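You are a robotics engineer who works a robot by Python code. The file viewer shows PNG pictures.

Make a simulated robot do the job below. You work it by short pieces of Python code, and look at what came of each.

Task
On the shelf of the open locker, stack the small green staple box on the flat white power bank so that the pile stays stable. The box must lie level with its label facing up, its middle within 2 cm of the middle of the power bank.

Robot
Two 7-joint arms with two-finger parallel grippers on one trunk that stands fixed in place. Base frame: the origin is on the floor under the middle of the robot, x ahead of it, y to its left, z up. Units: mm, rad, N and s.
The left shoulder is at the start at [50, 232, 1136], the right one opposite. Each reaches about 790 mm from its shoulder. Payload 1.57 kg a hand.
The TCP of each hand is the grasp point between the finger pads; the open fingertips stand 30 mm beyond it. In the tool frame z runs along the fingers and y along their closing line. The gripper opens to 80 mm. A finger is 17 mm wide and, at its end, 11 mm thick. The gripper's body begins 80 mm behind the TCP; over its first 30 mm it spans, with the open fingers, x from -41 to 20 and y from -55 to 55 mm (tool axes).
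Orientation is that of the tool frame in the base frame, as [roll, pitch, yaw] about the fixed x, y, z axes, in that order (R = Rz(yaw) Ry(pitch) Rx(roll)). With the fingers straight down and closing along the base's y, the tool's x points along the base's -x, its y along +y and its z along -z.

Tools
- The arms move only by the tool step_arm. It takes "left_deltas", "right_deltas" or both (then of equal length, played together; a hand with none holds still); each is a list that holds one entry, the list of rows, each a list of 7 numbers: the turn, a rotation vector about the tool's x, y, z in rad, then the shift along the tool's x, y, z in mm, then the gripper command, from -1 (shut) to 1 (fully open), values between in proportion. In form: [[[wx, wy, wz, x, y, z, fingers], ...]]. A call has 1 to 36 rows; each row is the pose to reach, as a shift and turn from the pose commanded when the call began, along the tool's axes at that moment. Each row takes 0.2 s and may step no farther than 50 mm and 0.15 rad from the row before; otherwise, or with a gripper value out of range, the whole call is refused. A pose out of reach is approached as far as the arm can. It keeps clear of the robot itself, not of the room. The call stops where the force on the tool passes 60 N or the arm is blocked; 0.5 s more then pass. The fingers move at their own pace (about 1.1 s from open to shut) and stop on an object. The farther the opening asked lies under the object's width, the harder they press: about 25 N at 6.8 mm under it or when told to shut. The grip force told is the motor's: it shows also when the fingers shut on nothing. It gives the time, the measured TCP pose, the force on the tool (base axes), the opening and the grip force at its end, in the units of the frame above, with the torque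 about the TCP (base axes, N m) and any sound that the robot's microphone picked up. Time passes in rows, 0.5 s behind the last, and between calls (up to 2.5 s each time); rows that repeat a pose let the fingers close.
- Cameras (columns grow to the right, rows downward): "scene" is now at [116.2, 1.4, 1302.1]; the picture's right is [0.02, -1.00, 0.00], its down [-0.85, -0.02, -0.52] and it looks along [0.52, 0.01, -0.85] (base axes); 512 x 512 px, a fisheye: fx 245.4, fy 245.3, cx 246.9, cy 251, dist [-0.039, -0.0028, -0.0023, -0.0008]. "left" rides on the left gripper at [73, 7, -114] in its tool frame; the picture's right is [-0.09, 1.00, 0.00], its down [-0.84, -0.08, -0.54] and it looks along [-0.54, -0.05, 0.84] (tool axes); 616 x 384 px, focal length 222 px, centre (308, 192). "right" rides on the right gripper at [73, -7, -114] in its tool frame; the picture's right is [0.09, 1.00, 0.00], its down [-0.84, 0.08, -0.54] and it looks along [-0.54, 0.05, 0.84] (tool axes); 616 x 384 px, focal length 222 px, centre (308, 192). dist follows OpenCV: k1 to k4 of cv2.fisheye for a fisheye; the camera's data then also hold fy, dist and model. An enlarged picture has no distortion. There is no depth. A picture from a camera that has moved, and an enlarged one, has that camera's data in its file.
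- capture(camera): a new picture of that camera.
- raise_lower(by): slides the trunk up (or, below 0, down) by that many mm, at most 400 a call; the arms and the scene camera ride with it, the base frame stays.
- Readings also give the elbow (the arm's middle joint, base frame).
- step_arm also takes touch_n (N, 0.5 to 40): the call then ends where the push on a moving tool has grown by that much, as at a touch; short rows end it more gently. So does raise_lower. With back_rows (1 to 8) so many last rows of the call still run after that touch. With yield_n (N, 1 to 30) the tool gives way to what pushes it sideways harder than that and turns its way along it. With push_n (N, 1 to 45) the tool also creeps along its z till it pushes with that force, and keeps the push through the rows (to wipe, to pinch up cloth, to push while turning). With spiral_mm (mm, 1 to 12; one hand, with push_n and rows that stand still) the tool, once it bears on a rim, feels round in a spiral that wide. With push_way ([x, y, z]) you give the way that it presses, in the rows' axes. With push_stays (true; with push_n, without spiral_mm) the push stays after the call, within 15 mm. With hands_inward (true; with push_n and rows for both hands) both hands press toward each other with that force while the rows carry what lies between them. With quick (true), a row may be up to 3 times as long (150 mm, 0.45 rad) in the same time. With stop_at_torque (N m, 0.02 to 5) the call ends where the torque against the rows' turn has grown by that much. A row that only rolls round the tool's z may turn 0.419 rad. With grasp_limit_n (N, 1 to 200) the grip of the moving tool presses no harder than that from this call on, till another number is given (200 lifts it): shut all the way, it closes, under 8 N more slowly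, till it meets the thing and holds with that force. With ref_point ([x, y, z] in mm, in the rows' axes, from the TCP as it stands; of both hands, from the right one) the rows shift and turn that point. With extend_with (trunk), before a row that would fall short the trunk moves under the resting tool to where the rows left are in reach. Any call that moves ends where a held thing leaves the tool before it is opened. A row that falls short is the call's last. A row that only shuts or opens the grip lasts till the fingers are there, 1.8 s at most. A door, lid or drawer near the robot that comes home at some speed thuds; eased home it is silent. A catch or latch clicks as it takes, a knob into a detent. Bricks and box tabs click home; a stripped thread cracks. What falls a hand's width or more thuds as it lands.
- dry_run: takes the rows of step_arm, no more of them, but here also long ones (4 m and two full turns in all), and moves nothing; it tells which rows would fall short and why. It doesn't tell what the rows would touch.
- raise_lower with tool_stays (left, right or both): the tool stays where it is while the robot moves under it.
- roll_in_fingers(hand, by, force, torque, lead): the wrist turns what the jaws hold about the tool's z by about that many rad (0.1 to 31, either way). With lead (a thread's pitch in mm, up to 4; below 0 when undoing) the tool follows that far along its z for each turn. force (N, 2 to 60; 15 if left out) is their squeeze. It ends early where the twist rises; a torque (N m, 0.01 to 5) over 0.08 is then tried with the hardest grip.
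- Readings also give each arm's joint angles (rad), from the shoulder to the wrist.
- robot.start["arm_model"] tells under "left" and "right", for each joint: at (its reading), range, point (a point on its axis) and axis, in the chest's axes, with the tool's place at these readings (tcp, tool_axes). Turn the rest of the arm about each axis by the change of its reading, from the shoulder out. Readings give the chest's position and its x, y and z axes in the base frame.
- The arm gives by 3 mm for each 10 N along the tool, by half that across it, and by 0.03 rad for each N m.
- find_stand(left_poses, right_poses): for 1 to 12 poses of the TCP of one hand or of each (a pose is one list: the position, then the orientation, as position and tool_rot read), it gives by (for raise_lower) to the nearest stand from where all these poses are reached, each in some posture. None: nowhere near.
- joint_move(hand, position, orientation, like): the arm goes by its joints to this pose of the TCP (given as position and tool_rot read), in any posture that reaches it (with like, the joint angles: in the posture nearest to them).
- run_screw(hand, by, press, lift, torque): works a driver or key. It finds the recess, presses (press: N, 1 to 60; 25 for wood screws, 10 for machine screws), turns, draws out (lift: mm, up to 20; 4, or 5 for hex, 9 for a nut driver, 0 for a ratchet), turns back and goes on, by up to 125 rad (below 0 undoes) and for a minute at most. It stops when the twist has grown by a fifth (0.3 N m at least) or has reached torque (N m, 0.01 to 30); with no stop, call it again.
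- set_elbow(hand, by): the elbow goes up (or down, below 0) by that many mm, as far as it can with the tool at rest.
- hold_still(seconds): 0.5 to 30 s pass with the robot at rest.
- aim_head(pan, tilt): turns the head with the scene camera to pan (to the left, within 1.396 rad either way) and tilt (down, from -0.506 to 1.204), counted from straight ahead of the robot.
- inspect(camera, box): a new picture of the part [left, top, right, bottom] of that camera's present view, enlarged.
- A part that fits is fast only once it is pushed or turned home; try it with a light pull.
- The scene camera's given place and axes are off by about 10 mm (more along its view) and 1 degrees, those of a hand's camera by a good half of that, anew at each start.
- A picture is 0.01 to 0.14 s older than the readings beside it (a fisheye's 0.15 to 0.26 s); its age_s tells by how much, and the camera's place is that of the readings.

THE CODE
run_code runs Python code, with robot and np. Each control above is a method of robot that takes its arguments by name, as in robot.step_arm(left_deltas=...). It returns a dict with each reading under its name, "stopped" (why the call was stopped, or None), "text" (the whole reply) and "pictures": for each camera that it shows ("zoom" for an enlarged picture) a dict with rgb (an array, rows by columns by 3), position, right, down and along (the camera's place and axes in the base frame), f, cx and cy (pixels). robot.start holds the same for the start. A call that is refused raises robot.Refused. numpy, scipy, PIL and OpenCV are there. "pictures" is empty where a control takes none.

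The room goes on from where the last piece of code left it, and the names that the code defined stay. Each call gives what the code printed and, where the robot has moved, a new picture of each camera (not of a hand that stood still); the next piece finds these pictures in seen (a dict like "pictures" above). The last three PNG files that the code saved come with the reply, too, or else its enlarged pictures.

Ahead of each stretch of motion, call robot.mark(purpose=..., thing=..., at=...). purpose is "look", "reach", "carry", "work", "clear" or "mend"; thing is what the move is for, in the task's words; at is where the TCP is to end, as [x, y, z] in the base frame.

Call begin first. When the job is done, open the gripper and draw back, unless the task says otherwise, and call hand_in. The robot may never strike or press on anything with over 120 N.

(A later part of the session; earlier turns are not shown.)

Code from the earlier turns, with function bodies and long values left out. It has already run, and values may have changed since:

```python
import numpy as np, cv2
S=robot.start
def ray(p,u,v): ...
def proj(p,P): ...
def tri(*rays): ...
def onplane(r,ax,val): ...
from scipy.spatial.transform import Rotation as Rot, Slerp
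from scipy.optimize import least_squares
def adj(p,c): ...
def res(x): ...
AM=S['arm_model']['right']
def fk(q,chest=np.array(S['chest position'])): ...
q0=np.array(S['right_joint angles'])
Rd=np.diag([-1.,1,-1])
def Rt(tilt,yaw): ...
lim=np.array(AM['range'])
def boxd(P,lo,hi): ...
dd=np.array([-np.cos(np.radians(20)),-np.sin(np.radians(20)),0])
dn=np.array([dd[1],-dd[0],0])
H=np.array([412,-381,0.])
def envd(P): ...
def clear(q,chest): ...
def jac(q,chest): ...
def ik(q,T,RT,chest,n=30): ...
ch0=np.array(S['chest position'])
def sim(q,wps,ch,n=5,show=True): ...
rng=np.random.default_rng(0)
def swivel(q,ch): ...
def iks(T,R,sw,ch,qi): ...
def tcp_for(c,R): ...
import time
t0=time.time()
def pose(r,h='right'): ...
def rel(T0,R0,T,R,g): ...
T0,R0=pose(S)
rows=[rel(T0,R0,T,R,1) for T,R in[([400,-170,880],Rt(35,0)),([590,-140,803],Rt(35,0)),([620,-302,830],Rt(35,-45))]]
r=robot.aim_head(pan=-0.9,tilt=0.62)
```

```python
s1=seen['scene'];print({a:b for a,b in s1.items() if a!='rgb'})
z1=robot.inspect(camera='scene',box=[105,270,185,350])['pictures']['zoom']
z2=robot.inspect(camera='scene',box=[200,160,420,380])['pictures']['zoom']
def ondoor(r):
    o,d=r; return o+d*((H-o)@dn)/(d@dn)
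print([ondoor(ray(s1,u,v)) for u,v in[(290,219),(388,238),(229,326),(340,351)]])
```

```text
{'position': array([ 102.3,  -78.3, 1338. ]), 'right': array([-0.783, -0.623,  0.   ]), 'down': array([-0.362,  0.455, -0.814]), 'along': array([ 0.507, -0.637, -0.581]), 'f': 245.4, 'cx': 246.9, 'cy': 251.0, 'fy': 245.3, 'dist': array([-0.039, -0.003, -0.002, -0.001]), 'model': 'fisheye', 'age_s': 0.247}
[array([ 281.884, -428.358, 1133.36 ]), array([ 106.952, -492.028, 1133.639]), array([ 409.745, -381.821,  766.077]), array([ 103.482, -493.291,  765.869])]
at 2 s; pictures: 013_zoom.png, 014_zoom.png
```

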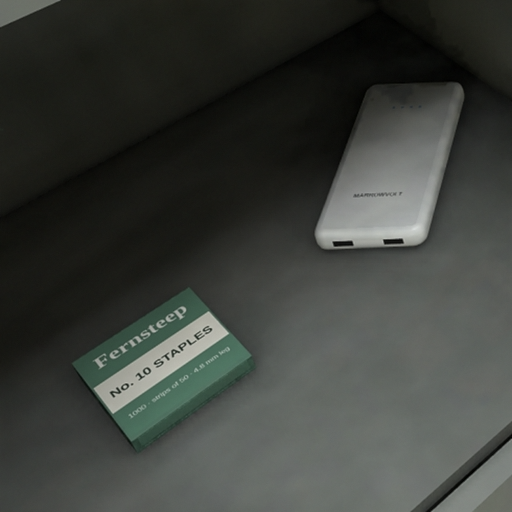

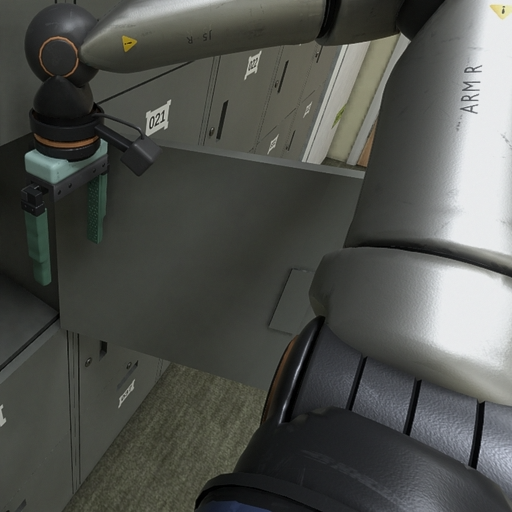

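```python
def segd(P,a,b):
    a=np.array(a,float);b=np.array(b,float);t=np.clip((P-a)@(b-a)/((b-a)@(b-a)),0,1);return np.linalg.norm(P-a-t[:,None]*(b-a),axis=1)
PT=np.array(AM['point']);AX=np.array(AM['axis']);AX=AX/np.linalg.norm(AX,axis=1)[:,None]
KS=[np.array([[0,-a[2],a[1]],[a[2],0,-a[0]],[-a[1],a[0],0]]) for a in AX]
def fkv(Q,ch):
    n=len(Q);R=np.tile(np.eye(3),(n,1,1));t=np.tile(ch.astype(float),(n,1));pts=[]
    for i in range(7):
        pts.append(R@PT[i]+t);a=(Q[:,i]-AM['at'][i])[:,None,None]
        Ri=np.eye(3)+np.sin(a)*KS[i]+(1-np.cos(a))*(KS[i]@KS[i])
        t=np.einsum('nij,nj->ni',R,PT[i]-Ri@PT[i])+t;R=R@Ri
    return R@np.array(AM['tcp'])+t,R@np.array(AM['tool_axes']).T,np.stack(pts,1)
G=np.array([[x,y,z] for x in(-41,25) for y in(-57,57) for z in(-80,-110)]+[[x,y,z] for x in(-9,9) for y in(-51,51) for z in(30,-25)]+[[100,y,z] for y in(-32,18) for z in(-105,-150)])
def clearv(Q,ch):
    t,R,p=fkv(Q,ch);n=len(Q);s=np.linspace(0,1,8)[None,:,None]
    L=lambda a,b:a[:,None]+(b-a)[:,None]*s
    pts=np.concatenate([L(p[:,2],p[:,3]),L(p[:,3],p[:,4]),L(p[:,4],p[:,5]),L(p[:,5],t-R[:,:,2]*110),t[:,None]+np.einsum('nij,kj->nki',R,G)],1)
    rad=np.r_[[52]*8,[45]*8,[42]*8,[45]*8,[0]*len(G)]
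    P=pts.reshape(-1,3);E=envd(P);dz=ch[2]-ch0[2]
    E['shelf']=boxd(P,np.array([410,-2000,0]),np.array([900,2000,775]))
    E['lhand']=np.minimum(segd(P,[285,-6,1258+dz],[285,-6,1050+dz])-62,segd(P,[205,1,1164+dz],[250,1,1200+dz])-35)
    E={k:(v.reshape(n,-1)-rad).min(1) for k,v in E.items()}
    b=np.minimum(segd(P,[0,0,600+dz],[0,0,1100+dz])-165,segd(P,[20,-10,1290+dz],[20,-10,1370+dz])-125)
    E['body']=(b.reshape(n,-1)-rad)[:,4:].min(1)
    return E,t,R,p
ss=np.linspace(0,1,25)[:,None]
def cost(qp,ch,qs,show=False):
    Q=qs+(qp-qs)*ss;E,t,R,p=clearv(Q,ch)
    c=0
    for k,v in E.items():
        want=np.minimum(55 if k!='body' else 35,v[0]+ss[:,0]*150); c+=(np.maximum(want-v,0)**2).sum()
    dev=segd(t,t[0],t[-1]);sink=min(t[0,2],t[-1,2])-t[:,2].min()
    c+=10*max(dev.max()-150,0)**2+10*max(sink-25,0)**2
    ang=np.degrees(Rot.from_matrix(R[-1].T@Rt(35,0)).magnitude())
    c+=0.02*np.sum((t[-1]-[480,-160,930])**2)+0.5*ang**2+0.3*max(swivel(qp,ch)-25,0)**2
    if show:
        for i in range(0,25,2): print(t[i].round(),R[i][:,2].round(2),'el',p[i,3].round(),{k:int(v[i]) for k,v in E.items()})
        print('dev',dev.max(),'sink',sink,'ang',ang,'sw',swivel(qp,ch))
    return c
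from scipy.optimize import minimize
for dz in(130,):
    ch=ch0+[0,0,dz]
    qn,e=iks(np.array([480,-160,930.]),Rt(35,0),25,ch,np.array([0.54,0.16,-0.65,1.11,0.1,-0.96,0.6]))
    print(qn,cost(qn,ch,q0,True))
    out=[]
    for k in range(6):
        s=minimize(cost,np.clip(qn+rng.normal(0,.35,7)*(k>0),lim[:,0]+.1,lim[:,1]-.1),args=(ch,q0),method='L-BFGS-B',bounds=list(zip(lim[:,0]+.1,lim[:,1]-.1)),options=dict(maxiter=60));out.append((s.fun,s.x))
    out.sort(key=lambda a:a[0]);print([round(o[0]) for o in out]);print(out[0][1]);cost(out[0][1],ch,q0,True)
```

```text
[ 341. -332. 1165.] [-0.  0. -1.] el [  98. -471. 1432.] {'door': 19, 'top': 23, 'right': 27, 'left': 268, 'shelf': 365, 'lhand': 208, 'body': 218}
[ 371. -295. 1158.] [ 0.16  0.33 -0.93] el [  87. -495. 1394.] {'door': 52, 'top': -5, 'right': 29, 'left': 231, 'shelf': 339, 'lhand': 191, 'body': 221}
[ 405. -269. 1170.] [ 0.33  0.58 -0.74] el [  78. -513. 1351.] {'door': 50, 'top': -41, 'right': 17, 'left': 212, 'shelf': 338, 'lhand': 188, 'body': 227}
[ 442. -259. 1190.] [ 0.52  0.7  -0.49] el [  73. -523. 1306.] {'door': 53, 'top': -79, 'right': 4, 'left': 222, 'shelf': 360, 'lhand': 195, 'body': 227}
[ 477. -268. 1210.] [ 0.68  0.69 -0.23] el [  70. -526. 1260.] {'door': 57, 'top': -107, 'right': -9, 'left': 208, 'shelf': 390, 'lhand': 211, 'body': 225}
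[ 507. -292. 1217.] [ 0.82  0.57 -0.02] el [  71. -521. 1214.] {'door': 22, 'top': -102, 'right': -22, 'left': 224, 'shelf': 398, 'lhand': 246, 'body': 221}
[ 532. -321. 1206.] [0.92 0.37 0.09] el [  75. -509. 1169.] {'door': -22, 'top': -110, 'right': -33, 'left': 256, 'shelf': 359, 'lhand': 253, 'body': 213}
[ 549. -344. 1173.] [0.98 0.15 0.09] el [  81. -489. 1127.] {'door': -40, 'top': -94, 'right': -45, 'left': 283, 'shelf': 318, 'lhand': 261, 'body': 200}
[ 557. -351. 1123.] [ 1.   -0.03 -0.02] el [  91. -464. 1089.] {'door': -19, 'top': -55, 'right': -40, 'left': 293, 'shelf': 288, 'lhand': 241, 'body': 184}
[ 556. -335. 1063.] [ 0.97 -0.14 -0.22] el [ 102. -432. 1057.] {'door': -8, 'top': -24, 'right': -28, 'left': 252, 'shelf': 231, 'lhand': 208, 'body': 164}
[ 543. -295. 1005.] [ 0.88 -0.16 -0.44] el [ 114. -395. 1030.] {'door': 14, 'top': 6, 'right': 19, 'left': 200, 'shelf': 178, 'lhand': 170, 'body': 141}
[ 518. -233.  958.] [ 0.75 -0.1  -0.65] el [ 127. -354. 1010.] {'door': 70, 'top': 12, 'right': 98, 'left': 147, 'shelf': 141, 'lhand': 128, 'body': 116}
[ 480. -160.  930.] [ 0.57  0.   -0.82] el [ 140. -310.  997.] {'door': 107, 'top': 11, 'right': 168, 'left': 94, 'shelf': 125, 'lhand': 81, 'body': 90}
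dev 193.5728517587508 sink 0.0 ang 8.741645485452906e-14 sw 25.00000000000023
[ 0.259  0.302 -0.496  1.953  0.082 -1.501  0.563] 482386.5381463313
[4050, 28747, 28747, 28747, 28749, 60262]
[ 0.543  1.413  0.441  2.413 -0.974  1.867 -2.106]
[ 341. -332. 1165.] [-0.  0. -1.] el [  98. -471. 1432.] {'door': 19, 'top': 23, 'right': 27, 'left': 268, 'shelf': 365, 'lhand': 208, 'body': 218}
[ 333. -326. 1175.] [ 0.02  0.04 -1.  ] el [  86. -481. 1420.] {'door': 29, 'top': 34, 'right': 38, 'left': 267, 'shelf': 374, 'lhand': 204, 'body': 220}
[ 324. -320. 1185.] [ 0.04  0.08 -1.  ] el [  76. -490. 1406.] {'door': 40, 'top': 44, 'right': 49, 'left': 266, 'shelf': 384, 'lhand': 200, 'body': 217}
[ 316. -314. 1195.] [ 0.06  0.11 -0.99] el [  68. -499. 1391.] {'door': 51, 'top': 55, 'right': 59, 'left': 265, 'shelf': 393, 'lhand': 193, 'body': 210}
[ 308. -309. 1203.] [ 0.08  0.14 -0.99] el [  62. -506. 1374.] {'door': 62, 'top': 66, 'right': 70, 'left': 262, 'shelf': 402, 'lhand': 186, 'body': 203}
[ 299. -304. 1212.] [ 0.1   0.17 -0.98] el [  58. -512. 1358.] {'door': 73, 'top': 76, 'right': 80, 'left': 259, 'shelf': 411, 'lhand': 180, 'body': 197}
[ 291. -299. 1219.] [ 0.13  0.19 -0.97] el [  55. -517. 1341.] {'door': 83, 'top': 87, 'right': 90, 'left': 258, 'shelf': 419, 'lhand': 175, 'body': 191}
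[ 283. -295. 1226.] [ 0.16  0.22 -0.96] el [  55. -521. 1323.] {'door': 92, 'top': 98, 'right': 100, 'left': 257, 'shelf': 427, 'lhand': 170, 'body': 185}
[ 275. -291. 1232.] [ 0.18  0.24 -0.95] el [  57. -524. 1306.] {'door': 101, 'top': 108, 'right': 110, 'left': 256, 'shelf': 434, 'lhand': 166, 'body': 180}
[ 268. -288. 1238.] [ 0.21  0.25 -0.94] el [  61. -525. 1290.] {'door': 95, 'top': 118, 'right': 120, 'left': 257, 'shelf': 441, 'lhand': 163, 'body': 175}
[ 261. -284. 1242.] [ 0.24  0.27 -0.93] el [  67. -526. 1273.] {'door': 80, 'top': 126, 'right': 129, 'left': 257, 'shelf': 447, 'lhand': 159, 'body': 170}
[ 254. -282. 1247.] [ 0.28  0.28 -0.92] el [  76. -525. 1258.] {'door': 66, 'top': 135, 'right': 137, 'left': 258, 'shelf': 453, 'lhand': 157, 'body': 165}
[ 249. -279. 1250.] [ 0.31  0.29 -0.9 ] el [  85. -523. 1244.] {'door': 51, 'top': 139, 'right': 146, 'left': 259, 'shelf': 458, 'lhand': 155, 'body': 161}
dev 6.120558232457018 sink 0.0 ang 23.357821066452505 sw 50.59447198725568
at 2 s; pictures: none, as the robot has not moved
```

```python
s2=np.linspace(0,1,15)[:,None]
def cost2(x,ch,qs,show=False):
    W=[qs]+list(x.reshape(-1,7));m=len(W)-1
    Q=np.concatenate([a+(b-a)*s2 for a,b in zip(W,W[1:])]);E,t,R,p=clearv(Q,ch)
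    c=0;u=np.arange(len(Q))/15
    for k,v in E.items():
        want=np.minimum(55 if k!='body' else 35,v[0]+u*100); c+=3*(np.maximum(want-v,0)**2).sum()
    info=[]
    for j in range(m):
        tt=t[15*j:15*j+15];dev=segd(tt,tt[0],tt[-1]).max();sink=min(tt[0,2],tt[-1,2])-tt[:,2].min();info+=[dev,sink]
        c+=10*max(dev-130,0)**2+10*max(sink-20,0)**2
    ang=np.degrees(Rot.from_matrix(R[-1].T@Rt(35,0)).magnitude())
    Lp=np.linalg.norm(np.diff(np.r_[t,[[560,-140,860]]],axis=0),axis=1).sum()
    La=Rot.from_matrix(np.einsum('nji,njk->nik',R[:-1],R[1:])).magnitude().sum()
    c+=0.05*np.sum((t[-1]-[500,-150,900])**2)+2*ang**2+1*max(swivel(W[-1],ch)-25,0)**2+3*Lp+300*La
    if show:
        for i in list(range(0,15,2))+list(range(17,len(Q),2)): print(t[i].round(),R[i][:,2].round(2),'el',p[i,3].round(),{k:int(v[i]) for k,v in E.items()})
        print(np.round(info),'ang',ang,'sw',swivel(W[-1],ch),'L',Lp,La)
    return c
t0=time.time()
ch=ch0+[0,0,130]
qn,e=iks(np.array([500,-150,890.]),Rt(35,0),25,ch,np.array([0.54,0.16,-0.65,1.11,0.1,-0.96,0.6]))
out=[];B=list(zip(lim[:,0]+.1,lim[:,1]-.1))
for k in range(14):
    if time.time()-t0>45:break
    qm=np.array([0.7,1.1,-0.3,2.2,-1,1.0,-1.5])+rng.normal(0,.5,7)*(k>0)
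    s=minimize(cost2,np.r_[np.clip(qm,lim[:,0]+.1,lim[:,1]-.1),qn],args=(ch,q0),method='L-BFGS-B',bounds=B*2,options=dict(maxiter=80));out.append((s.fun,s.x))
out.sort(key=lambda a:a[0]);print([round(o[0]) for o in out]);print(out[0][1].reshape(-1,7));cost2(out[0][1],ch,q0,True)
```

```text
[22450, 22694, 24035, 27325, 35397, 38140, 41021, 42126, 60621, 81662, 84362, 85183, 138509]
[[-1.052  2.252  2.036  2.413 -0.915  1.907 -1.457]
 [-1.052  0.202 -0.117  2.413 -0.991  0.051  1.027]]
[ 341. -332. 1165.] [-0.  0. -1.] el [  98. -471. 1432.] {'door': 19, 'top': 23, 'right': 27, 'left': 268, 'shelf': 365, 'lhand': 208, 'body': 218}
[ 332. -290. 1180.] [-0.01 -0.03 -1.  ] el [ 119. -466. 1432.] {'door': 61, 'top': 29, 'right': 54, 'left': 224, 'shelf': 380, 'lhand': 163, 'body': 197}
[ 318. -255. 1194.] [-0.01 -0.06 -1.  ] el [ 138. -462. 1428.] {'door': 101, 'top': 44, 'right': 93, 'left': 189, 'shelf': 395, 'lhand': 125, 'body': 163}
[ 301. -227. 1208.] [ 0.01 -0.08 -1.  ] el [ 157. -458. 1423.] {'door': 135, 'top': 64, 'right': 128, 'left': 167, 'shelf': 411, 'lhand': 95, 'body': 132}
[ 282. -207. 1221.] [ 0.04 -0.09 -0.99] el [ 175. -455. 1414.] {'door': 163, 'top': 86, 'right': 147, 'left': 160, 'shelf': 428, 'lhand': 72, 'body': 106}
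[ 265. -194. 1234.] [ 0.09 -0.1  -0.99] el [ 191. -452. 1403.] {'door': 182, 'top': 109, 'right': 147, 'left': 165, 'shelf': 445, 'lhand': 56, 'body': 84}
[ 250. -188. 1246.] [ 0.16 -0.08 -0.98] el [ 206. -450. 1389.] {'door': 173, 'top': 131, 'right': 147, 'left': 176, 'shelf': 462, 'lhand': 54, 'body': 65}
[ 237. -189. 1258.] [ 0.24 -0.05 -0.97] el [ 219. -449. 1373.] {'door': 163, 'top': 139, 'right': 139, 'left': 192, 'shelf': 479, 'lhand': 63, 'body': 53}
[ 247. -197. 1211.] [ 0.02  0.18 -0.98] el [ 161. -496. 1334.] {'door': 130, 'top': 96, 'right': 156, 'left': 194, 'shelf': 430, 'lhand': 79, 'body': 81}
[ 258. -202. 1169.] [-0.04  0.49 -0.87] el [  93. -522. 1288.] {'door': 93, 'top': 85, 'right': 119, 'left': 194, 'shelf': 378, 'lhand': 97, 'body': 112}
[ 270. -207. 1130.] [ 0.07  0.75 -0.66] el [  20. -523. 1239.] {'door': 50, 'top': 76, 'right': 111, 'left': 214, 'shelf': 326, 'lhand': 104, 'body': 116}
[ 280. -213. 1092.] [ 0.32  0.85 -0.42] el [ -52. -498. 1192.] {'door': 13, 'top': 67, 'right': 84, 'left': 199, 'shelf': 283, 'lhand': 104, 'body': 147}
[ 284. -215. 1052.] [ 0.61  0.76 -0.23] el [-116. -447. 1152.] {'door': 36, 'top': 93, 'right': 110, 'left': 201, 'shelf': 248, 'lhand': 136, 'body': 148}
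[ 280. -202. 1013.] [ 0.83  0.53 -0.15] el [-163. -374. 1122.] {'door': 94, 'top': 115, 'right': 180, 'left': 194, 'shelf': 233, 'lhand': 181, 'body': 86}
[ 274. -168.  984.] [ 0.94  0.27 -0.19] el [-191. -288. 1106.] {'door': 193, 'top': 170, 'right': 199, 'left': 157, 'shelf': 214, 'lhand': 148, 'body': 26}
[31.  0. 45.  0.] ang 46.14283575062525 sw -1.3508622439451488 L 827.5116890027778 6.051789419369844
at 2 s; pictures: none, as the robot has not moved
```

```python
for dz in(60,100,135):
  ch=ch0+[0,0,dz]
  for tilt in(35,42):
    for sw in(80,65):
        qa,e=iks(tcp_for([605,-140,778],Rt(tilt,0)),Rt(tilt,0),sw,ch,np.array([1.04,0.36,-1.7,1.11,-2.58,0.78,-1.86]))
        qb=sim(qa,[(tcp_for([630,-312,815],Rt(tilt,-45)),Rt(tilt,-45))],ch,show=False)
        print(dz,tilt,sw,qa.round(2),clear(qa,ch),'|',qb.round(2),round(swivel(qb,ch)),clear(qb,ch))
def cost3(x,ch,qs,goal,Rg,show=False):
    W=[qs]+list(x.reshape(-1,7));m=len(W)-1
    Q=np.concatenate([a+(b-a)*s2 for a,b in zip(W,W[1:])]);E,t,R,p=clearv(Q,ch)
    c=0;u=np.arange(len(Q))/15
    for k,v in E.items():
        want=np.minimum(50 if k!='body' else 35,v[0]+u*100); c+=3*(np.maximum(want-v,0)**2).sum()
    info=[]
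    for j in range(m):
        tt=t[15*j:15*j+15];dev=segd(tt,tt[0],tt[-1]).max();sink=min(tt[0,2],tt[-1,2])-tt[:,2].min();info+=[dev,sink]
        c+=10*max(dev-130,0)**2+10*max(sink-20,0)**2
    ang=np.degrees(Rot.from_matrix(R[-1].T@Rg).magnitude())
    Lp=np.linalg.norm(np.diff(np.r_[t,[goal]],axis=0),axis=1).sum()
    La=Rot.from_matrix(np.einsum('nji,njk->nik',R[:-1],R[1:])).magnitude().sum()
    c+=0.3*np.sum((t[-1]-goal)**2)+10*ang**2+3*max(swivel(W[-1],ch)-62,0)**2+3*Lp+300*La
    if show:
        for i in list(range(0,15,2))+list(range(17,len(Q),2)): print(t[i].round(),R[i][:,2].round(2),'el',p[i,3].round(),{k:int(v[i]) for k,v in E.items()})
        print(np.round(info),'ang',ang,'sw',swivel(W[-1],ch),'L',Lp,La)
    return c
t0=time.time()
ch=ch0+[0,0,110];goal=np.array([530,-142,860.])
qn,e=iks(goal,Rt(40,0),65,ch,np.array([1.04,0.36,-1.7,1.11,-2.58,0.78,-1.86]));print(qn,e,clear(qn,ch))
out=[]
for k in range(8):
    if time.time()-t0>40:break
    qm=np.array([1.5,0.7,-1.3,2.2,-1.4,1.5,-1.8])+rng.normal(0,.3,7)*(k>0)
    s=minimize(cost3,np.r_[np.clip(qm,lim[:,0]+.1,lim[:,1]-.1),qn],args=(ch,q0,goal,Rt(40,0)),method='L-BFGS-B',bounds=B*2,options=dict(maxiter=80));out.append((s.fun,s.x))
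out.sort(key=lambda a:a[0]);print([round(o[0]) for o in out]);print(out[0][1].reshape(-1,7));cost3(out[0][1],ch,q0,goal,Rt(40,0),True)
```

```text
60 35 80 [ 1.03  0.45 -1.49  1.32 -2.58  0.97 -1.99] {'door': 29, 'top': 72, 'right': 68, 'left': 74} | [ 1.09  0.49 -1.34  1.08 -2.57  1.28 -1.62] 78 {'door': 19, 'top': 40, 'right': 30, 'left': 161}
60 35 65 [ 0.86  0.42 -1.21  1.32 -2.7   1.05 -2.16] {'door': 44, 'top': 99, 'right': 83, 'left': 74} | [ 0.94  0.43 -1.04  1.08 -2.77  1.35 -1.75] 62 {'door': 34, 'top': 64, 'right': 31, 'left': 161}
60 42 80 [ 0.98  0.48 -1.51  1.38 -2.8   0.94 -1.84] {'door': 25, 'top': 91, 'right': 72, 'left': 74} | [ 1.03  0.48 -1.34  1.13 -2.75  1.31 -1.53] 77 {'door': 22, 'top': 58, 'right': 32, 'left': 146}
60 42 65 [ 0.82  0.45 -1.24  1.38 -2.86  0.99 -2.03] {'door': 39, 'top': 114, 'right': 86, 'left': 75} | [ 0.89  0.43 -1.06  1.13 -2.93  1.35 -1.66] 62 {'door': 38, 'top': 80, 'right': 32, 'left': 146}
100 35 80 [ 0.97  0.4  -1.51  1.19 -2.63  0.88 -1.98] {'door': 45, 'top': 61, 'right': 78, 'left': 74} | [ 1.03  0.43 -1.34  0.95 -2.61  1.19 -1.61] 77 {'door': 35, 'top': 28, 'right': 31, 'left': 161}
100 35 65 [ 0.82  0.37 -1.23  1.19 -2.74  0.94 -2.15] {'door': 58, 'top': 87, 'right': 92, 'left': 74} | [ 0.91  0.38 -1.05  0.95 -2.81  1.24 -1.74] 62 {'door': 48, 'top': 49, 'right': 31, 'left': 161}
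100 42 80 [ 0.92  0.42 -1.52  1.24 -2.86  0.85 -1.8 ] {'door': 41, 'top': 80, 'right': 83, 'left': 75} | [ 0.98  0.42 -1.34  0.99 -2.79  1.21 -1.51] 76 {'door': 39, 'top': 45, 'right': 32, 'left': 146}
100 42 65 [ 0.81  0.41 -1.3   1.23 -2.86  0.88 -2.01] {'door': 51, 'top': 96, 'right': 91, 'left': 76} | [ 0.88  0.38 -1.11  0.99 -2.94  1.24 -1.61] 64 {'door': 51, 'top': 63, 'right': 32, 'left': 146}
135 35 80 [ 0.92  0.34 -1.52  1.05 -2.67  0.78 -1.97] {'door': 62, 'top': 52, 'right': 90, 'left': 74} | [ 0.99  0.35 -1.34  0.79 -2.64  1.08 -1.62] 77 {'door': 49, 'top': 16, 'right': 31, 'left': 161}
135 35 65 [ 0.79  0.31 -1.25  1.05 -2.78  0.84 -2.14] {'door': 75, 'top': 75, 'right': 102, 'left': 74} | [ 0.89  0.32 -1.06  0.8  -2.84  1.13 -1.73] 61 {'door': 59, 'top': 34, 'right': 31, 'left': 161}
135 42 80 [ 0.9   0.36 -1.56  1.09 -2.86  0.75 -1.79] {'door': 59, 'top': 64, 'right': 92, 'left': 75} | [ 0.95  0.35 -1.37  0.84 -2.81  1.1  -1.48] 77 {'door': 57, 'top': 31, 'right': 32, 'left': 146}
135 42 65 [ 0.8   0.35 -1.34  1.07 -2.86  0.77 -2.  ] {'door': 66, 'top': 80, 'right': 98, 'left': 77} | [ 0.86  0.32 -1.14  0.84 -2.97  1.13 -1.58] 65 {'door': 66, 'top': 48, 'right': 32, 'left': 146}
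[ 0.772  0.569 -1.258  1.65  -2.862  1.138 -1.961] 0.019619162246282826 {'door': 17, 'top': 59, 'right': 94, 'left': 77}
code9:3: RuntimeWarning: invalid value encountered in divide
  a=np.array(a,float);b=np.array(b,float);t=np.clip((P-a)@(b-a)/((b-a)@(b-a)),0,1);return np.linalg.norm(P-a-t[:,None]*(b-a),axis=1)
Traceback (most recent call last):
  File "code11", line 35, in <module>
    out.sort(key=lambda a:a[0]);print([round(o[0]) for o in out]);print(out[0][1].reshape(-1,7));cost3(out[0][1],ch,q0,goal,Rt(40,0),True)
                                       ~~~~~^^^^^^
ValueError: cannot convert float NaN to integer
at 2 s; pictures: none, as the robot has not moved
```

```python
def segd(P,a,b):
    a=np.array(a,float);b=np.array(b,float);t=np.clip((P-a)@(b-a)/((b-a)@(b-a)+1e-6),0,1);return np.linalg.norm(P-a-t[:,None]*(b-a),axis=1)
t0=time.time()
for dz,tilt in((130,35),(130,28)):
    ch=ch0+[0,0,dz];goal=np.array([555,-142,855.])
    qn,e=iks(goal,Rt(tilt,0),65,ch,np.array([1.04,0.36,-1.7,1.11,-2.58,0.78,-1.86]));print(qn,e,clear(qn,ch))
    out=[]
    for k in range(5):
        qm=np.array([1.5,0.7,-1.3,2.2,-1.4,1.5,-1.8])+rng.normal(0,.3,7)*(k>0)
        s=minimize(cost3,np.r_[np.clip(qm,lim[:,0]+.1,lim[:,1]-.1),qn],args=(ch,q0,goal,Rt(tilt,0)),method='L-BFGS-B',bounds=B*2,options=dict(maxiter=80));out.append((s.fun,s.x))
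    out.sort(key=lambda a:a[0]);print([round(o[0]) for o in out]);print(out[0][1].reshape(-1,7));cost3(out[0][1],ch,q0,goal,Rt(tilt,0),True)
print(time.time()-t0)
```

```text
[ 0.783  0.477 -1.22   1.443 -2.774  1.076 -2.079] 1.4415392622851157e-12 {'door': 36, 'top': 50, 'right': 90, 'left': 76}
[15914, 15941, 15969, 16350, 287149]
[[ 1.562  1.097 -1.588  2.413 -0.664  1.766 -0.872]
 [ 1.469  0.594 -2.16   2.071 -2.725  1.223 -1.208]]
[ 341. -332. 1165.] [-0.  0. -1.] el [  98. -471. 1432.] {'door': 19, 'top': 23, 'right': 27, 'left': 268, 'shelf': 365, 'lhand': 208, 'body': 218}
[ 300. -342. 1149.] [-0.08  0.16 -0.98] el [  60. -497. 1396.] {'door': 35, 'top': 43, 'right': 49, 'left': 297, 'shelf': 358, 'lhand': 224, 'body': 216}
[ 266. -323. 1131.] [-0.16  0.33 -0.93] el [  43. -514. 1349.] {'door': 43, 'top': 60, 'right': 64, 'left': 288, 'shelf': 352, 'lhand': 207, 'body': 199}
[ 238. -286. 1119.] [-0.28  0.47 -0.84] el [  48. -524. 1303.] {'door': 54, 'top': 67, 'right': 68, 'left': 269, 'shelf': 350, 'lhand': 176, 'body': 180}
[ 210. -246. 1118.] [-0.44  0.52 -0.73] el [  73. -525. 1265.] {'door': 72, 'top': 63, 'right': 67, 'left': 256, 'shelf': 359, 'lhand': 145, 'body': 133}
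[ 180. -215. 1123.] [-0.61  0.45 -0.66] el [ 113. -519. 1244.] {'door': 51, 'top': 58, 'right': 83, 'left': 243, 'shelf': 377, 'lhand': 131, 'body': 86}
[ 149. -204. 1130.] [-0.74  0.26 -0.62] el [ 159. -505. 1243.] {'door': 51, 'top': 60, 'right': 109, 'left': 227, 'shelf': 386, 'lhand': 107, 'body': 50}
[ 123. -213. 1138.] [-0.81  0.   -0.59] el [ 202. -484. 1265.] {'door': 73, 'top': 71, 'right': 114, 'left': 191, 'shelf': 396, 'lhand': 76, 'body': 44}
[ 164. -205. 1081.] [-0.67 -0.02 -0.75] el [ 220. -473. 1261.] {'door': 69, 'top': 61, 'right': 103, 'left': 174, 'shelf': 344, 'lhand': 61, 'body': 57}
[ 210. -202. 1030.] [-0.48 -0.07 -0.87] el [ 237. -460. 1257.] {'door': 64, 'top': 54, 'right': 91, 'left': 159, 'shelf': 271, 'lhand': 50, 'body': 63}
[ 260. -201.  988.] [-0.26 -0.12 -0.96] el [ 252. -446. 1252.] {'door': 58, 'top': 49, 'right': 82, 'left': 146, 'shelf': 206, 'lhand': 51, 'body': 76}
[ 312. -197.  955.] [-0.03 -0.16 -0.99] el [ 266. -431. 1247.] {'door': 53, 'top': 48, 'right': 75, 'left': 135, 'shelf': 156, 'lhand': 54, 'body': 92}
[ 362. -188.  934.] [ 0.22 -0.17 -0.96] el [ 279. -416. 1241.] {'door': 49, 'top': 44, 'right': 71, 'left': 120, 'shelf': 128, 'lhand': 49, 'body': 106}
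[ 406. -169.  923.] [ 0.44 -0.12 -0.89] el [ 291. -399. 1236.] {'door': 46, 'top': 49, 'right': 67, 'left': 101, 'shelf': 117, 'lhand': 50, 'body': 116}
[ 440. -140.  920.] [ 0.63 -0.02 -0.78] el [ 301. -382. 1230.] {'door': 45, 'top': 48, 'right': 56, 'left': 73, 'shelf': 115, 'lhand': 56, 'body': 127}
[39. 21. 55.  0.] ang 3.8750887941523504 sw 107.30297331175373 L 841.1324086555256 3.8547032262285823
[ 0.835  0.447 -1.208  1.374 -2.608  1.136 -2.183] 6.663599018244031e-15 {'door': 39, 'top': 35, 'right': 83, 'left': 76}
[16563, 16625, 16705, 16827, 16862]
[[ 1.571  1.08  -1.573  2.413 -0.654  1.733 -0.94 ]
 [ 1.471  0.625 -2.133  2.089 -2.627  1.197 -1.275]]
[ 341. -332. 1165.] [-0.  0. -1.] el [  98. -471. 1432.] {'door': 19, 'top': 23, 'right': 27, 'left': 268, 'shelf': 365, 'lhand': 208, 'body': 218}
[ 301. -341. 1150.] [-0.07  0.16 -0.98] el [  60. -497. 1395.] {'door': 36, 'top': 43, 'right': 49, 'left': 295, 'shelf': 358, 'lhand': 223, 'body': 216}
[ 269. -320. 1132.] [-0.15  0.34 -0.93] el [  43. -515. 1348.] {'door': 43, 'top': 59, 'right': 64, 'left': 285, 'shelf': 354, 'lhand': 203, 'body': 199}
[ 242. -282. 1121.] [-0.27  0.49 -0.83] el [  49. -524. 1301.] {'door': 55, 'top': 67, 'right': 67, 'left': 263, 'shelf': 353, 'lhand': 170, 'body': 179}
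[ 215. -240. 1121.] [-0.42  0.54 -0.73] el [  75. -525. 1263.] {'door': 71, 'top': 62, 'right': 67, 'left': 249, 'shelf': 362, 'lhand': 136, 'body': 132}
[ 184. -208. 1126.] [-0.59  0.47 -0.66] el [ 116. -518. 1243.] {'door': 50, 'top': 57, 'right': 84, 'left': 238, 'shelf': 380, 'lhand': 122, 'body': 83}
[ 152. -195. 1134.] [-0.73  0.29 -0.62] el [ 163. -503. 1244.] {'door': 52, 'top': 59, 'right': 109, 'left': 223, 'shelf': 392, 'lhand': 100, 'body': 45}
[ 125. -204. 1141.] [-0.8   0.03 -0.6 ] el [ 207. -481. 1267.] {'door': 74, 'top': 71, 'right': 113, 'left': 187, 'shelf': 400, 'lhand': 77, 'body': 34}
[ 164. -195. 1086.] [-0.66  0.01 -0.75] el [ 223. -471. 1263.] {'door': 70, 'top': 61, 'right': 102, 'left': 172, 'shelf': 350, 'lhand': 63, 'body': 56}
[ 208. -191. 1037.] [-0.49 -0.03 -0.87] el [ 237. -459. 1258.] {'door': 66, 'top': 54, 'right': 91, 'left': 158, 'shelf': 280, 'lhand': 52, 'body': 61}
[ 255. -190.  995.] [-0.28 -0.07 -0.96] el [ 251. -447. 1253.] {'door': 61, 'top': 50, 'right': 82, 'left': 146, 'shelf': 217, 'lhand': 49, 'body': 73}
[ 304. -187.  961.] [-0.06 -0.11 -0.99] el [ 264. -434. 1248.] {'door': 55, 'top': 48, 'right': 76, 'left': 136, 'shelf': 167, 'lhand': 54, 'body': 90}
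[ 351. -180.  938.] [ 0.16 -0.12 -0.98] el [ 276. -420. 1243.] {'door': 51, 'top': 44, 'right': 72, 'left': 123, 'shelf': 135, 'lhand': 49, 'body': 101}
[ 393. -166.  924.] [ 0.38 -0.09 -0.92] el [ 287. -405. 1237.] {'door': 47, 'top': 47, 'right': 69, 'left': 101, 'shelf': 118, 'lhand': 49, 'body': 110}
[ 427. -143.  918.] [ 0.56 -0.01 -0.83] el [ 297. -390. 1231.] {'door': 44, 'top': 51, 'right': 61, 'left': 77, 'shelf': 112, 'lhand': 55, 'body': 123}
[38. 21. 45.  0.] ang 5.851124754465156 sw 106.17291563257758 L 834.842797293178 3.6987457536278603
25.306041717529297
at 2 s; pictures: none, as the robot has not moved
```

```python
def cost4(x,ch,qs,qend,show=False):
    W=[qs]+list(x.reshape(-1,7))+[qend];m=len(W)-1
    Q=np.concatenate([a+(b-a)*s2 for a,b in zip(W,W[1:])]);E,t,R,p=clearv(Q,ch)
    c=0;u=np.arange(len(Q))/15
    for k,v in E.items():
        want=np.minimum(42 if k!='body' else 50,v[0]+u*45); c+=3*(np.maximum(want-v,0)**2).sum()
    Lp=np.linalg.norm(np.diff(t,axis=0),axis=1).sum()
    La=Rot.from_matrix(np.einsum('nji,njk->nik',R[:-1],R[1:])).magnitude().sum()
    c+=4*Lp+1200*La
    if show:
        for i in [15*j+i for j in range(m) for i in range(0 if j==0 else 2,15,2)]: print(t[i].round(),R[i][:,2].round(2),'el',p[i,3].round(),{k:int(v[i]) for k,v in E.items()})
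        print('L',Lp,La)
    return c
ch=ch0+[0,0,130];goal=np.array([555,-142,855.])
qn,e=iks(goal,Rt(35,0),80,ch,np.array([1.04,0.36,-1.7,1.11,-2.58,0.78,-1.86]));print(qn,e,clear(qn,ch))
qa=np.array([1.56,1.1,-1.59,2.35,-1.4,1.6,-1.6]);qb=np.array([1.469,0.594,-2.16,2.071,-2.725,1.223,-1.208])
s_1=minimize(cost4,qa,args=(ch,q0,qn),method='L-BFGS-B',bounds=B,options=dict(maxiter=100));print(s_1.fun,s_1.x);cost4(s_1.x,ch,q0,qn,True)
s_2=minimize(cost4,np.r_[qa,qb],args=(ch,q0,qn),method='L-BFGS-B',bounds=B*2,options=dict(maxiter=150));print(s_2.fun,s_2.x);cost4(s_2.x,ch,q0,qn,True)
```

```text
[ 0.972  0.512 -1.509  1.443 -2.674  1.004 -1.893] 1.4363333710194817e-11 {'door': 19, 'top': 35, 'right': 72, 'left': 76}
53815.6703518033 [ 1.83   0.591 -2.466  2.413 -1.222  1.907 -1.265]
[ 341. -332. 1165.] [-0.  0. -1.] el [  98. -471. 1432.] {'door': 19, 'top': 23, 'right': 27, 'left': 268, 'shelf': 365, 'lhand': 208, 'body': 218}
[ 288. -359. 1118.] [-0.13  0.16 -0.98] el [  58. -506. 1374.] {'door': 13, 'top': 50, 'right': 50, 'left': 317, 'shelf': 333, 'lhand': 242, 'body': 224}
[ 244. -328. 1069.] [-0.29  0.33 -0.9 ] el [  53. -524. 1305.] {'door': 1, 'top': 60, 'right': 60, 'left': 305, 'shelf': 306, 'lhand': 228, 'body': 202}
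[ 206. -273. 1037.] [-0.49  0.37 -0.79] el [  84. -524. 1245.] {'door': 39, 'top': 56, 'right': 62, 'left': 280, 'shelf': 303, 'lhand': 186, 'body': 134}
[ 169. -232. 1024.] [-0.67  0.23 -0.71] el [ 141. -507. 1212.] {'door': 11, 'top': 55, 'right': 100, 'left': 238, 'shelf': 310, 'lhand': 142, 'body': 71}
[ 138. -231. 1021.] [-0.75 -0.1  -0.66] el [ 207. -476. 1214.] {'door': 18, 'top': 70, 'right': 113, 'left': 187, 'shelf': 313, 'lhand': 97, 'body': 49}
[ 131. -274. 1030.] [-0.66 -0.51 -0.56] el [ 264. -434. 1252.] {'door': 54, 'top': 86, 'right': 91, 'left': 168, 'shelf': 317, 'lhand': 58, 'body': 49}
[ 152. -342. 1070.] [-0.45 -0.83 -0.32] el [ 297. -385. 1316.] {'door': 77, 'top': 60, 'right': 60, 'left': 182, 'shelf': 322, 'lhand': 64, 'body': 52}
[ 200. -300. 1001.] [-0.36 -0.72 -0.59] el [ 304. -380. 1288.] {'door': 92, 'top': 53, 'right': 54, 'left': 148, 'shelf': 262, 'lhand': 45, 'body': 58}
[ 257. -249.  946.] [-0.23 -0.56 -0.79] el [ 307. -376. 1259.] {'door': 73, 'top': 45, 'right': 51, 'left': 116, 'shelf': 189, 'lhand': 36, 'body': 71}
[ 319. -198.  908.] [-0.07 -0.38 -0.92] el [ 307. -372. 1230.] {'door': 48, 'top': 35, 'right': 51, 'left': 88, 'shelf': 117, 'lhand': 38, 'body': 93}
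[ 384. -157.  885.] [ 0.1  -0.21 -0.97] el [ 303. -368. 1200.] {'door': 26, 'top': 16, 'right': 56, 'left': 69, 'shelf': 71, 'lhand': 53, 'body': 124}
[ 448. -132.  872.] [ 0.28 -0.09 -0.96] el [ 296. -364. 1172.] {'door': 11, 'top': 8, 'right': 64, 'left': 57, 'shelf': 62, 'lhand': 77, 'body': 161}
[ 507. -127.  864.] [ 0.44 -0.02 -0.9 ] el [ 285. -361. 1144.] {'door': 10, 'top': 16, 'right': 69, 'left': 59, 'shelf': 58, 'lhand': 109, 'body': 171}
[ 555. -142.  855.] [ 0.57  0.   -0.82] el [ 271. -358. 1118.] {'door': 17, 'top': 35, 'right': 72, 'left': 76, 'shelf': 50, 'lhand': 146, 'body': 164}
L 984.1411023314097 4.168081456790996
14477.353083825235 [ 1.818  1.198 -1.697  2.413 -1.032  1.481 -1.442  1.262  0.267 -2.282  1.909 -2.762  1.907 -0.784]
[ 341. -332. 1165.] [-0.  0. -1.] el [  98. -471. 1432.] {'door': 19, 'top': 23, 'right': 27, 'left': 268, 'shelf': 365, 'lhand': 208, 'body': 218}
[ 314. -351. 1155.] [ 0.01  0.12 -0.99] el [  55. -495. 1399.] {'door': 18, 'top': 42, 'right': 52, 'left': 302, 'shelf': 358, 'lhand': 232, 'body': 221}
[ 295. -341. 1138.] [ 0.    0.26 -0.97] el [  34. -512. 1355.] {'door': 32, 'top': 53, 'right': 70, 'left': 295, 'shelf': 345, 'lhand': 224, 'body': 212}
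[ 283. -309. 1122.] [-0.03  0.39 -0.92] el [  36. -523. 1311.] {'door': 33, 'top': 58, 'right': 75, 'left': 268, 'shelf': 335, 'lhand': 194, 'body': 192}
[ 273. -266. 1113.] [-0.1   0.47 -0.88] el [  59. -526. 1277.] {'door': 57, 'top': 60, 'right': 72, 'left': 234, 'shelf': 333, 'lhand': 154, 'body': 167}
[ 259. -225. 1111.] [-0.2   0.47 -0.86] el [  96. -523. 1260.] {'door': 68, 'top': 64, 'right': 80, 'left': 206, 'shelf': 340, 'lhand': 116, 'body': 138}
[ 241. -198. 1110.] [-0.28  0.39 -0.88] el [ 138. -513. 1267.] {'door': 74, 'top': 64, 'right': 106, 'left': 200, 'shelf': 345, 'lhand': 98, 'body': 107}
[ 223. -192. 1106.] [-0.33  0.22 -0.92] el [ 173. -498. 1295.] {'door': 100, 'top': 73, 'right': 121, 'left': 197, 'shelf': 344, 'lhand': 83, 'body': 77}
[ 254. -211. 1060.] [-0.28  0.02 -0.96] el [ 209. -479. 1290.] {'door': 95, 'top': 52, 'right': 102, 'left': 183, 'shelf': 279, 'lhand': 84, 'body': 90}
[ 283. -230. 1016.] [-0.2  -0.19 -0.96] el [ 241. -456. 1278.] {'door': 82, 'top': 40, 'right': 84, 'left': 155, 'shelf': 221, 'lhand': 74, 'body': 103}
[ 312. -243.  979.] [-0.07 -0.38 -0.92] el [ 269. -429. 1262.] {'door': 66, 'top': 38, 'right': 71, 'left': 131, 'shelf': 172, 'lhand': 56, 'body': 108}
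[ 340. -248.  948.] [ 0.1  -0.52 -0.85] el [ 292. -399. 1241.] {'door': 51, 'top': 45, 'right': 66, 'left': 114, 'shelf': 133, 'lhand': 40, 'body': 106}
[ 367. -239.  924.] [ 0.3  -0.59 -0.75] el [ 308. -366. 1218.] {'door': 40, 'top': 46, 'right': 51, 'left': 106, 'shelf': 103, 'lhand': 41, 'body': 103}
[ 388. -215.  907.] [ 0.52 -0.58 -0.63] el [ 318. -331. 1192.] {'door': 42, 'top': 40, 'right': 55, 'left': 105, 'shelf': 90, 'lhand': 58, 'body': 84}
[ 401. -174.  897.] [ 0.72 -0.48 -0.49] el [ 321. -294. 1167.] {'door': 63, 'top': 37, 'right': 75, 'left': 77, 'shelf': 88, 'lhand': 81, 'body': 49}
[ 414. -158.  879.] [ 0.67 -0.44 -0.6 ] el [ 315. -303. 1158.] {'door': 55, 'top': 42, 'right': 74, 'left': 57, 'shelf': 67, 'lhand': 77, 'body': 71}
[ 431. -144.  865.] [ 0.62 -0.38 -0.69] el [ 309. -312. 1150.] {'door': 48, 'top': 49, 'right': 73, 'left': 44, 'shelf': 51, 'lhand': 74, 'body': 97}
[ 450. -133.  855.] [ 0.58 -0.31 -0.75] el [ 302. -321. 1142.] {'door': 41, 'top': 48, 'right': 73, 'left': 39, 'shelf': 41, 'lhand': 75, 'body': 125}
[ 473. -126.  850.] [ 0.55 -0.23 -0.8 ] el [ 295. -330. 1135.] {'door': 35, 'top': 46, 'right': 75, 'left': 36, 'shelf': 37, 'lhand': 84, 'body': 154}
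[ 498. -125.  848.] [ 0.54 -0.15 -0.83] el [ 288. -339. 1129.] {'door': 29, 'top': 44, 'right': 79, 'left': 42, 'shelf': 38, 'lhand': 99, 'body': 159}
[ 526. -130.  850.] [ 0.55 -0.07 -0.83] el [ 280. -349. 1123.] {'door': 23, 'top': 39, 'right': 81, 'left': 56, 'shelf': 42, 'lhand': 120, 'body': 162}
[ 555. -142.  855.] [ 0.57  0.   -0.82] el [ 271. -358. 1118.] {'door': 17, 'top': 35, 'right': 72, 'left': 76, 'shelf': 50, 'lhand': 146, 'body': 164}
L 756.6770033251843 3.6228834431355
at 2 s; pictures: none, as the robot has not moved
```

```python
def cost4(x,ch,qs,qend,show=False,wn=36):
    W=[qs]+list(x.reshape(-1,7))+[qend];m=len(W)-1
    Q=np.concatenate([a+(b-a)*s2 for a,b in zip(W,W[1:])]);E,t,R,p=clearv(Q,ch)
    c=0;u=np.arange(len(Q))/15
    for k,v in E.items():
        want=np.minimum(wn if k not in('body','shelf','left') else 50,v[0]+u*45); c+=6*(np.maximum(want-v,0)**2).sum()
    Lp=np.linalg.norm(np.diff(t,axis=0),axis=1).sum()
    La=Rot.from_matrix(np.einsum('nji,njk->nik',R[:-1],R[1:])).magnitude().sum()
    c+=4*Lp+1200*La
    if show:
        for i in [15*j+i for j in range(m) for i in range(0 if j==0 else 2,15,2)]: print(t[i].round(),R[i][:,2].round(2),'el',p[i,3].round(),{k:int(v[i]) for k,v in E.items()})
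        print('L',Lp,La)
    return c
ch=ch0+[0,0,125];goal=np.array([572,-141,858.])
qn,e=iks(goal,Rt(33,0),64,ch,np.array([1.04,0.36,-1.7,1.11,-2.58,0.78,-1.86]));print(qn,e,clear(qn,ch))
out=[];t0=time.time()
for k in range(12):
    if time.time()-t0>45:break
    x0=np.r_[qa,qb] if k%2==0 else s_2.x
    x0=np.clip(x0+rng.normal(0,.25,14)*(k>1),np.r_[lim[:,0],lim[:,0]]+.1,np.r_[lim[:,1],lim[:,1]]-.1)
    s=minimize(cost4,x0,args=(ch,q0,qn),method='L-BFGS-B',bounds=B*2,options=dict(maxiter=150));out.append((s.fun,s.x))
out.sort(key=lambda a:a[0]);print([round(o[0]) for o in out]);print(out[0][1].reshape(-1,7));cost4(out[0][1],ch,q0,qn,True)
```

```text
[ 0.825  0.437 -1.192  1.363 -2.697  1.087 -2.159] 1.1976789495703622e-13 {'door': 42, 'top': 41, 'right': 85, 'left': 75}
[11467, 11467, 11467, 11468, 11469, 11469, 11493, 11502, 11669, 75830, 144561, 157337]
[[ 1.502  0.982 -1.32   2.413 -1.11   1.907 -1.09 ]
 [ 1.423  0.418 -2.466  1.826 -2.762  1.638 -0.559]]
[ 341. -332. 1160.] [-0.  0. -1.] el [  98. -471. 1427.] {'door': 19, 'top': 23, 'right': 27, 'left': 268, 'shelf': 360, 'lhand': 208, 'body': 218}
[ 307. -349. 1147.] [-0.04  0.11 -0.99] el [  62. -498. 1387.] {'door': 22, 'top': 42, 'right': 50, 'left': 302, 'shelf': 354, 'lhand': 229, 'body': 222}
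[ 281. -339. 1127.] [-0.1   0.23 -0.97] el [  47. -517. 1337.] {'door': 38, 'top': 55, 'right': 63, 'left': 299, 'shelf': 344, 'lhand': 223, 'body': 206}
[ 263. -309. 1111.] [-0.17  0.32 -0.93] el [  56. -525. 1288.] {'door': 34, 'top': 62, 'right': 65, 'left': 278, 'shelf': 334, 'lhand': 198, 'body': 185}
[ 249. -273. 1102.] [-0.27  0.34 -0.9 ] el [  86. -524. 1248.] {'door': 56, 'top': 60, 'right': 68, 'left': 255, 'shelf': 330, 'lhand': 168, 'body': 158}
[ 235. -241. 1100.] [-0.35  0.27 -0.9 ] el [ 132. -513. 1228.] {'door': 35, 'top': 56, 'right': 89, 'left': 235, 'shelf': 331, 'lhand': 134, 'body': 126}
[ 223. -221. 1101.] [-0.39  0.1  -0.92] el [ 183. -493. 1230.] {'door': 37, 'top': 60, 'right': 110, 'left': 211, 'shelf': 333, 'lhand': 101, 'body': 91}
[ 216. -219. 1106.] [-0.34 -0.14 -0.93] el [ 230. -465. 1255.] {'door': 62, 'top': 77, 'right': 103, 'left': 174, 'shelf': 334, 'lhand': 76, 'body': 59}
[ 254. -215. 1064.] [-0.26 -0.21 -0.94] el [ 248. -450. 1248.] {'door': 55, 'top': 55, 'right': 85, 'left': 146, 'shelf': 275, 'lhand': 55, 'body': 76}
[ 289. -219. 1020.] [-0.17 -0.31 -0.94] el [ 265. -433. 1241.] {'door': 48, 'top': 40, 'right': 75, 'left': 125, 'shelf': 218, 'lhand': 35, 'body': 88}
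[ 322. -230.  978.] [-0.04 -0.42 -0.91] el [ 279. -416. 1234.] {'door': 42, 'top': 34, 'right': 69, 'left': 110, 'shelf': 168, 'lhand': 36, 'body': 99}
[ 355. -245.  942.] [ 0.12 -0.52 -0.84] el [ 292. -397. 1226.] {'door': 38, 'top': 35, 'right': 64, 'left': 104, 'shelf': 125, 'lhand': 40, 'body': 113}
[ 389. -260.  915.] [ 0.3  -0.6  -0.74] el [ 303. -378. 1219.] {'door': 36, 'top': 42, 'right': 55, 'left': 107, 'shelf': 102, 'lhand': 63, 'body': 131}
[ 423. -271.  897.] [ 0.5  -0.61 -0.61] el [ 312. -359. 1213.] {'door': 39, 'top': 38, 'right': 49, 'left': 118, 'shelf': 90, 'lhand': 97, 'body': 138}
[ 457. -271.  887.] [ 0.7  -0.54 -0.47] el [ 319. -339. 1206.] {'door': 44, 'top': 36, 'right': 50, 'left': 134, 'shelf': 86, 'lhand': 136, 'body': 137}
[ 468. -227.  871.] [ 0.67 -0.47 -0.58] el [ 315. -338. 1186.] {'door': 34, 'top': 34, 'right': 54, 'left': 100, 'shelf': 65, 'lhand': 117, 'body': 141}
[ 480. -188.  861.] [ 0.63 -0.39 -0.67] el [ 309. -337. 1166.] {'door': 29, 'top': 34, 'right': 60, 'left': 71, 'shelf': 53, 'lhand': 102, 'body': 152}
[ 495. -157.  857.] [ 0.6  -0.3  -0.74] el [ 301. -336. 1147.] {'door': 28, 'top': 36, 'right': 67, 'left': 49, 'shelf': 48, 'lhand': 95, 'body': 163}
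[ 512. -136.  857.] [ 0.57 -0.22 -0.79] el [ 292. -336. 1129.] {'door': 31, 'top': 39, 'right': 75, 'left': 39, 'shelf': 48, 'lhand': 96, 'body': 159}
[ 532. -125.  859.] [ 0.55 -0.13 -0.82] el [ 282. -336. 1112.] {'door': 34, 'top': 38, 'right': 85, 'left': 44, 'shelf': 50, 'lhand': 107, 'body': 155}
[ 552. -127.  859.] [ 0.54 -0.06 -0.84] el [ 270. -337. 1096.] {'door': 37, 'top': 38, 'right': 89, 'left': 54, 'shelf': 52, 'lhand': 126, 'body': 151}
[ 572. -141.  858.] [ 0.54  0.   -0.84] el [ 257. -339. 1081.] {'door': 40, 'top': 42, 'right': 85, 'left': 75, 'shelf': 52, 'lhand': 153, 'body': 147}
L 782.8048444847868 3.6748442695582364
at 2 s; pictures: none, as the robot has not moved
```

```python
bestB=out[0][1].reshape(-1,7).copy();qnB=qn.copy()
chh=ch0+[0,0,130]
qnA,e=iks(np.array([545,-141,870.]),Rt(35,0),30,chh,np.array([0.54,0.16,-0.65,1.11,0.1,-0.96,0.6]));print(qnA,e,clear(qnA,chh))
outA=[];t0=time.time()
for k in range(30):
    if time.time()-t0>50:break
    x0=np.r_[bestB[0],1.0,0.3,-1.5,1.8,-1.,0.3,-0.3] if k%2 else np.r_[1.2,1.2,-1.6,2.2,-1.,0.5,-1.5,1.0,0.3,-1.5,1.8,0.5,-1,0.]
    x0=np.clip(x0+rng.normal(0,.45,14)*(k>1),np.r_[lim[:,0],lim[:,0]]+.1,np.r_[lim[:,1],lim[:,1]]-.1)
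    s=minimize(cost4,x0,args=(chh,q0,qnA),method='L-BFGS-B',bounds=B*2,options=dict(maxiter=110));outA.append((s.fun,s.x))
outA.sort(key=lambda a:a[0]);print([round(o[0]) for o in outA]);print(outA[0][1].reshape(-1,7));cost4(outA[0][1],chh,q0,qnA,True)
```

```text
[ 0.431  0.256 -0.628  1.53   0.103 -1.235  0.632] 5.707999108987133e-15 {'door': 108, 'top': 40, 'right': 151, 'left': 75}
[50207, 53918, 55939, 61820, 66551, 68177, 74143, 110515, 121976, 124230, 1033142]
[[ 2.012  0.738 -2.466  2.413 -0.818  1.907 -1.456]
 [ 1.092  0.437 -2.466  1.151 -1.259 -1.631 -0.466]]
[ 341. -332. 1165.] [-0.  0. -1.] el [  98. -471. 1432.] {'door': 19, 'top': 23, 'right': 27, 'left': 268, 'shelf': 365, 'lhand': 208, 'body': 218}
[ 286. -352. 1130.] [-0.13  0.19 -0.97] el [  54. -504. 1380.] {'door': 20, 'top': 52, 'right': 52, 'left': 310, 'shelf': 343, 'lhand': 236, 'body': 223}
[ 243. -319. 1093.] [-0.28  0.39 -0.88] el [  45. -522. 1316.] {'door': 17, 'top': 63, 'right': 63, 'left': 296, 'shelf': 332, 'lhand': 213, 'body': 196}
[ 205. -267. 1074.] [-0.48  0.47 -0.74] el [  73. -525. 1261.] {'door': 50, 'top': 58, 'right': 60, 'left': 277, 'shelf': 339, 'lhand': 179, 'body': 128}
[ 167. -228. 1071.] [-0.7   0.35 -0.62] el [ 125. -515. 1233.] {'door': 35, 'top': 51, 'right': 83, 'left': 243, 'shelf': 351, 'lhand': 143, 'body': 66}
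[ 132. -226. 1077.] [-0.84  0.05 -0.54] el [ 186. -492. 1240.] {'door': 40, 'top': 57, 'right': 108, 'left': 206, 'shelf': 356, 'lhand': 119, 'body': 38}
[ 113. -262. 1092.] [-0.84 -0.31 -0.44] el [ 237. -459. 1282.] {'door': 74, 'top': 74, 'right': 98, 'left': 178, 'shelf': 361, 'lhand': 83, 'body': 69}
[ 113. -317. 1130.] [-0.77 -0.6  -0.23] el [ 261. -420. 1349.] {'door': 115, 'top': 86, 'right': 91, 'left': 183, 'shelf': 371, 'lhand': 78, 'body': 64}
[ 138. -235. 1023.] [-0.81 -0.19 -0.55] el [ 278. -410. 1323.] {'door': 96, 'top': 56, 'right': 72, 'left': 167, 'shelf': 288, 'lhand': 77, 'body': 56}
[ 211. -159.  931.] [-0.59  0.2  -0.78] el [ 291. -400. 1294.] {'door': 67, 'top': 36, 'right': 57, 'left': 150, 'shelf': 200, 'lhand': 69, 'body': 62}
[ 315. -108.  869.] [-0.19  0.48 -0.85] el [ 299. -390. 1263.] {'door': 41, 'top': 26, 'right': 49, 'left': 86, 'shelf': 76, 'lhand': 97, 'body': 109}
[422. -89. 846.] [ 0.26  0.63 -0.74] el [ 303. -379. 1230.] {'door': 25, 'top': 25, 'right': 45, 'left': 51, 'shelf': 47, 'lhand': 140, 'body': 188}
[505. -98. 862.] [ 0.63  0.64 -0.44] el [ 302. -368. 1196.] {'door': 18, 'top': 29, 'right': 46, 'left': 37, 'shelf': 50, 'lhand': 175, 'body': 181}
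[ 542. -125.  904.] [ 0.82  0.57 -0.02] el [ 296. -356. 1161.] {'door': 14, 'top': 47, 'right': 52, 'left': 58, 'shelf': 73, 'lhand': 195, 'body': 172}
[ 525. -162.  955.] [0.78 0.46 0.42] el [ 285. -345. 1128.] {'door': 25, 'top': 70, 'right': 63, 'left': 94, 'shelf': 58, 'lhand': 193, 'body': 161}
[ 548. -157.  952.] [0.91 0.16 0.37] el [ 276. -334. 1107.] {'door': 38, 'top': 83, 'right': 87, 'left': 93, 'shelf': 66, 'lhand': 191, 'body': 152}
[ 561. -158.  937.] [ 0.97 -0.11  0.21] el [ 266. -325. 1088.] {'door': 50, 'top': 97, 'right': 104, 'left': 68, 'shelf': 73, 'lhand': 189, 'body': 143}
[ 564. -159.  915.] [ 0.95 -0.3  -0.04] el [ 253. -316. 1070.] {'door': 63, 'top': 113, 'right': 119, 'left': 53, 'shelf': 74, 'lhand': 168, 'body': 133}
[ 560. -156.  892.] [ 0.87 -0.37 -0.32] el [ 239. -309. 1054.] {'door': 74, 'top': 117, 'right': 135, 'left': 31, 'shelf': 58, 'lhand': 142, 'body': 123}
[ 553. -148.  874.] [ 0.75 -0.33 -0.57] el [ 223. -303. 1039.] {'door': 85, 'top': 90, 'right': 148, 'left': 27, 'shelf': 39, 'lhand': 121, 'body': 113}
[ 547. -140.  866.] [ 0.64 -0.19 -0.74] el [ 205. -298. 1025.] {'door': 96, 'top': 61, 'right': 152, 'left': 43, 'shelf': 42, 'lhand': 116, 'body': 104}
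[ 545. -141.  870.] [ 0.57  0.   -0.82] el [ 185. -294. 1012.] {'door': 106, 'top': 40, 'right': 152, 'left': 75, 'shelf': 65, 'lhand': 131, 'body': 94}
L 1274.0851233564783 9.62957638416317
at 2 s; pictures: none, as the robot has not moved
```

```python
def st(r):
    global cur,qc,chc
    cur=r;qc=np.array(r['right_joint angles']);chc=np.array(r['chest position'],float)
    print('stopped',r['stopped'],'t',r['clock'],'tcp',r['right_position'],r['right_tool_rot'],'F',r['right_contact_force'],'Tq',r['right_wrist_torque'],'w',r['right_gripper_width'],r['right_gripper_force'])
    print(' q',qc,'el',r['right_elbow'],'chest',chc,'sw',round(swivel(qc,chc)),clear(qc,chc))
robot.mark(purpose='reach',thing='small green staple box',at=[341,-333,1164])
r=robot.raise_lower(by=130);st(r);print(r['chest axes'],r['left_position'],r['left_elbow'])
```

```text
stopped None t 3.8 tcp [340.9, -332.0, 1164.0] [-3.141, -0.001, -3.141] F [-1.0, 0.0, -0.5] Tq [0.01, -0.01, 0.0] w 79.9 0.1
 q [-0.171  2.175  0.258  2.087 -1.018  1.332 -2.56 ] el [98.4, -471.5, 1431.6] chest [   1.4   -0.1 1266.5] sw 119 {'door': 18, 'top': 22, 'right': 26, 'left': 269}
[[1.0, 0.0, -0.0002], [0.0, 1.0, 0.0], [0.0002, 0.0, 1.0]] [285.5, -6.6, 1178.5] [329.7, 270.8, 1341.1]
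at 4 s; pictures: scene, right, left
```

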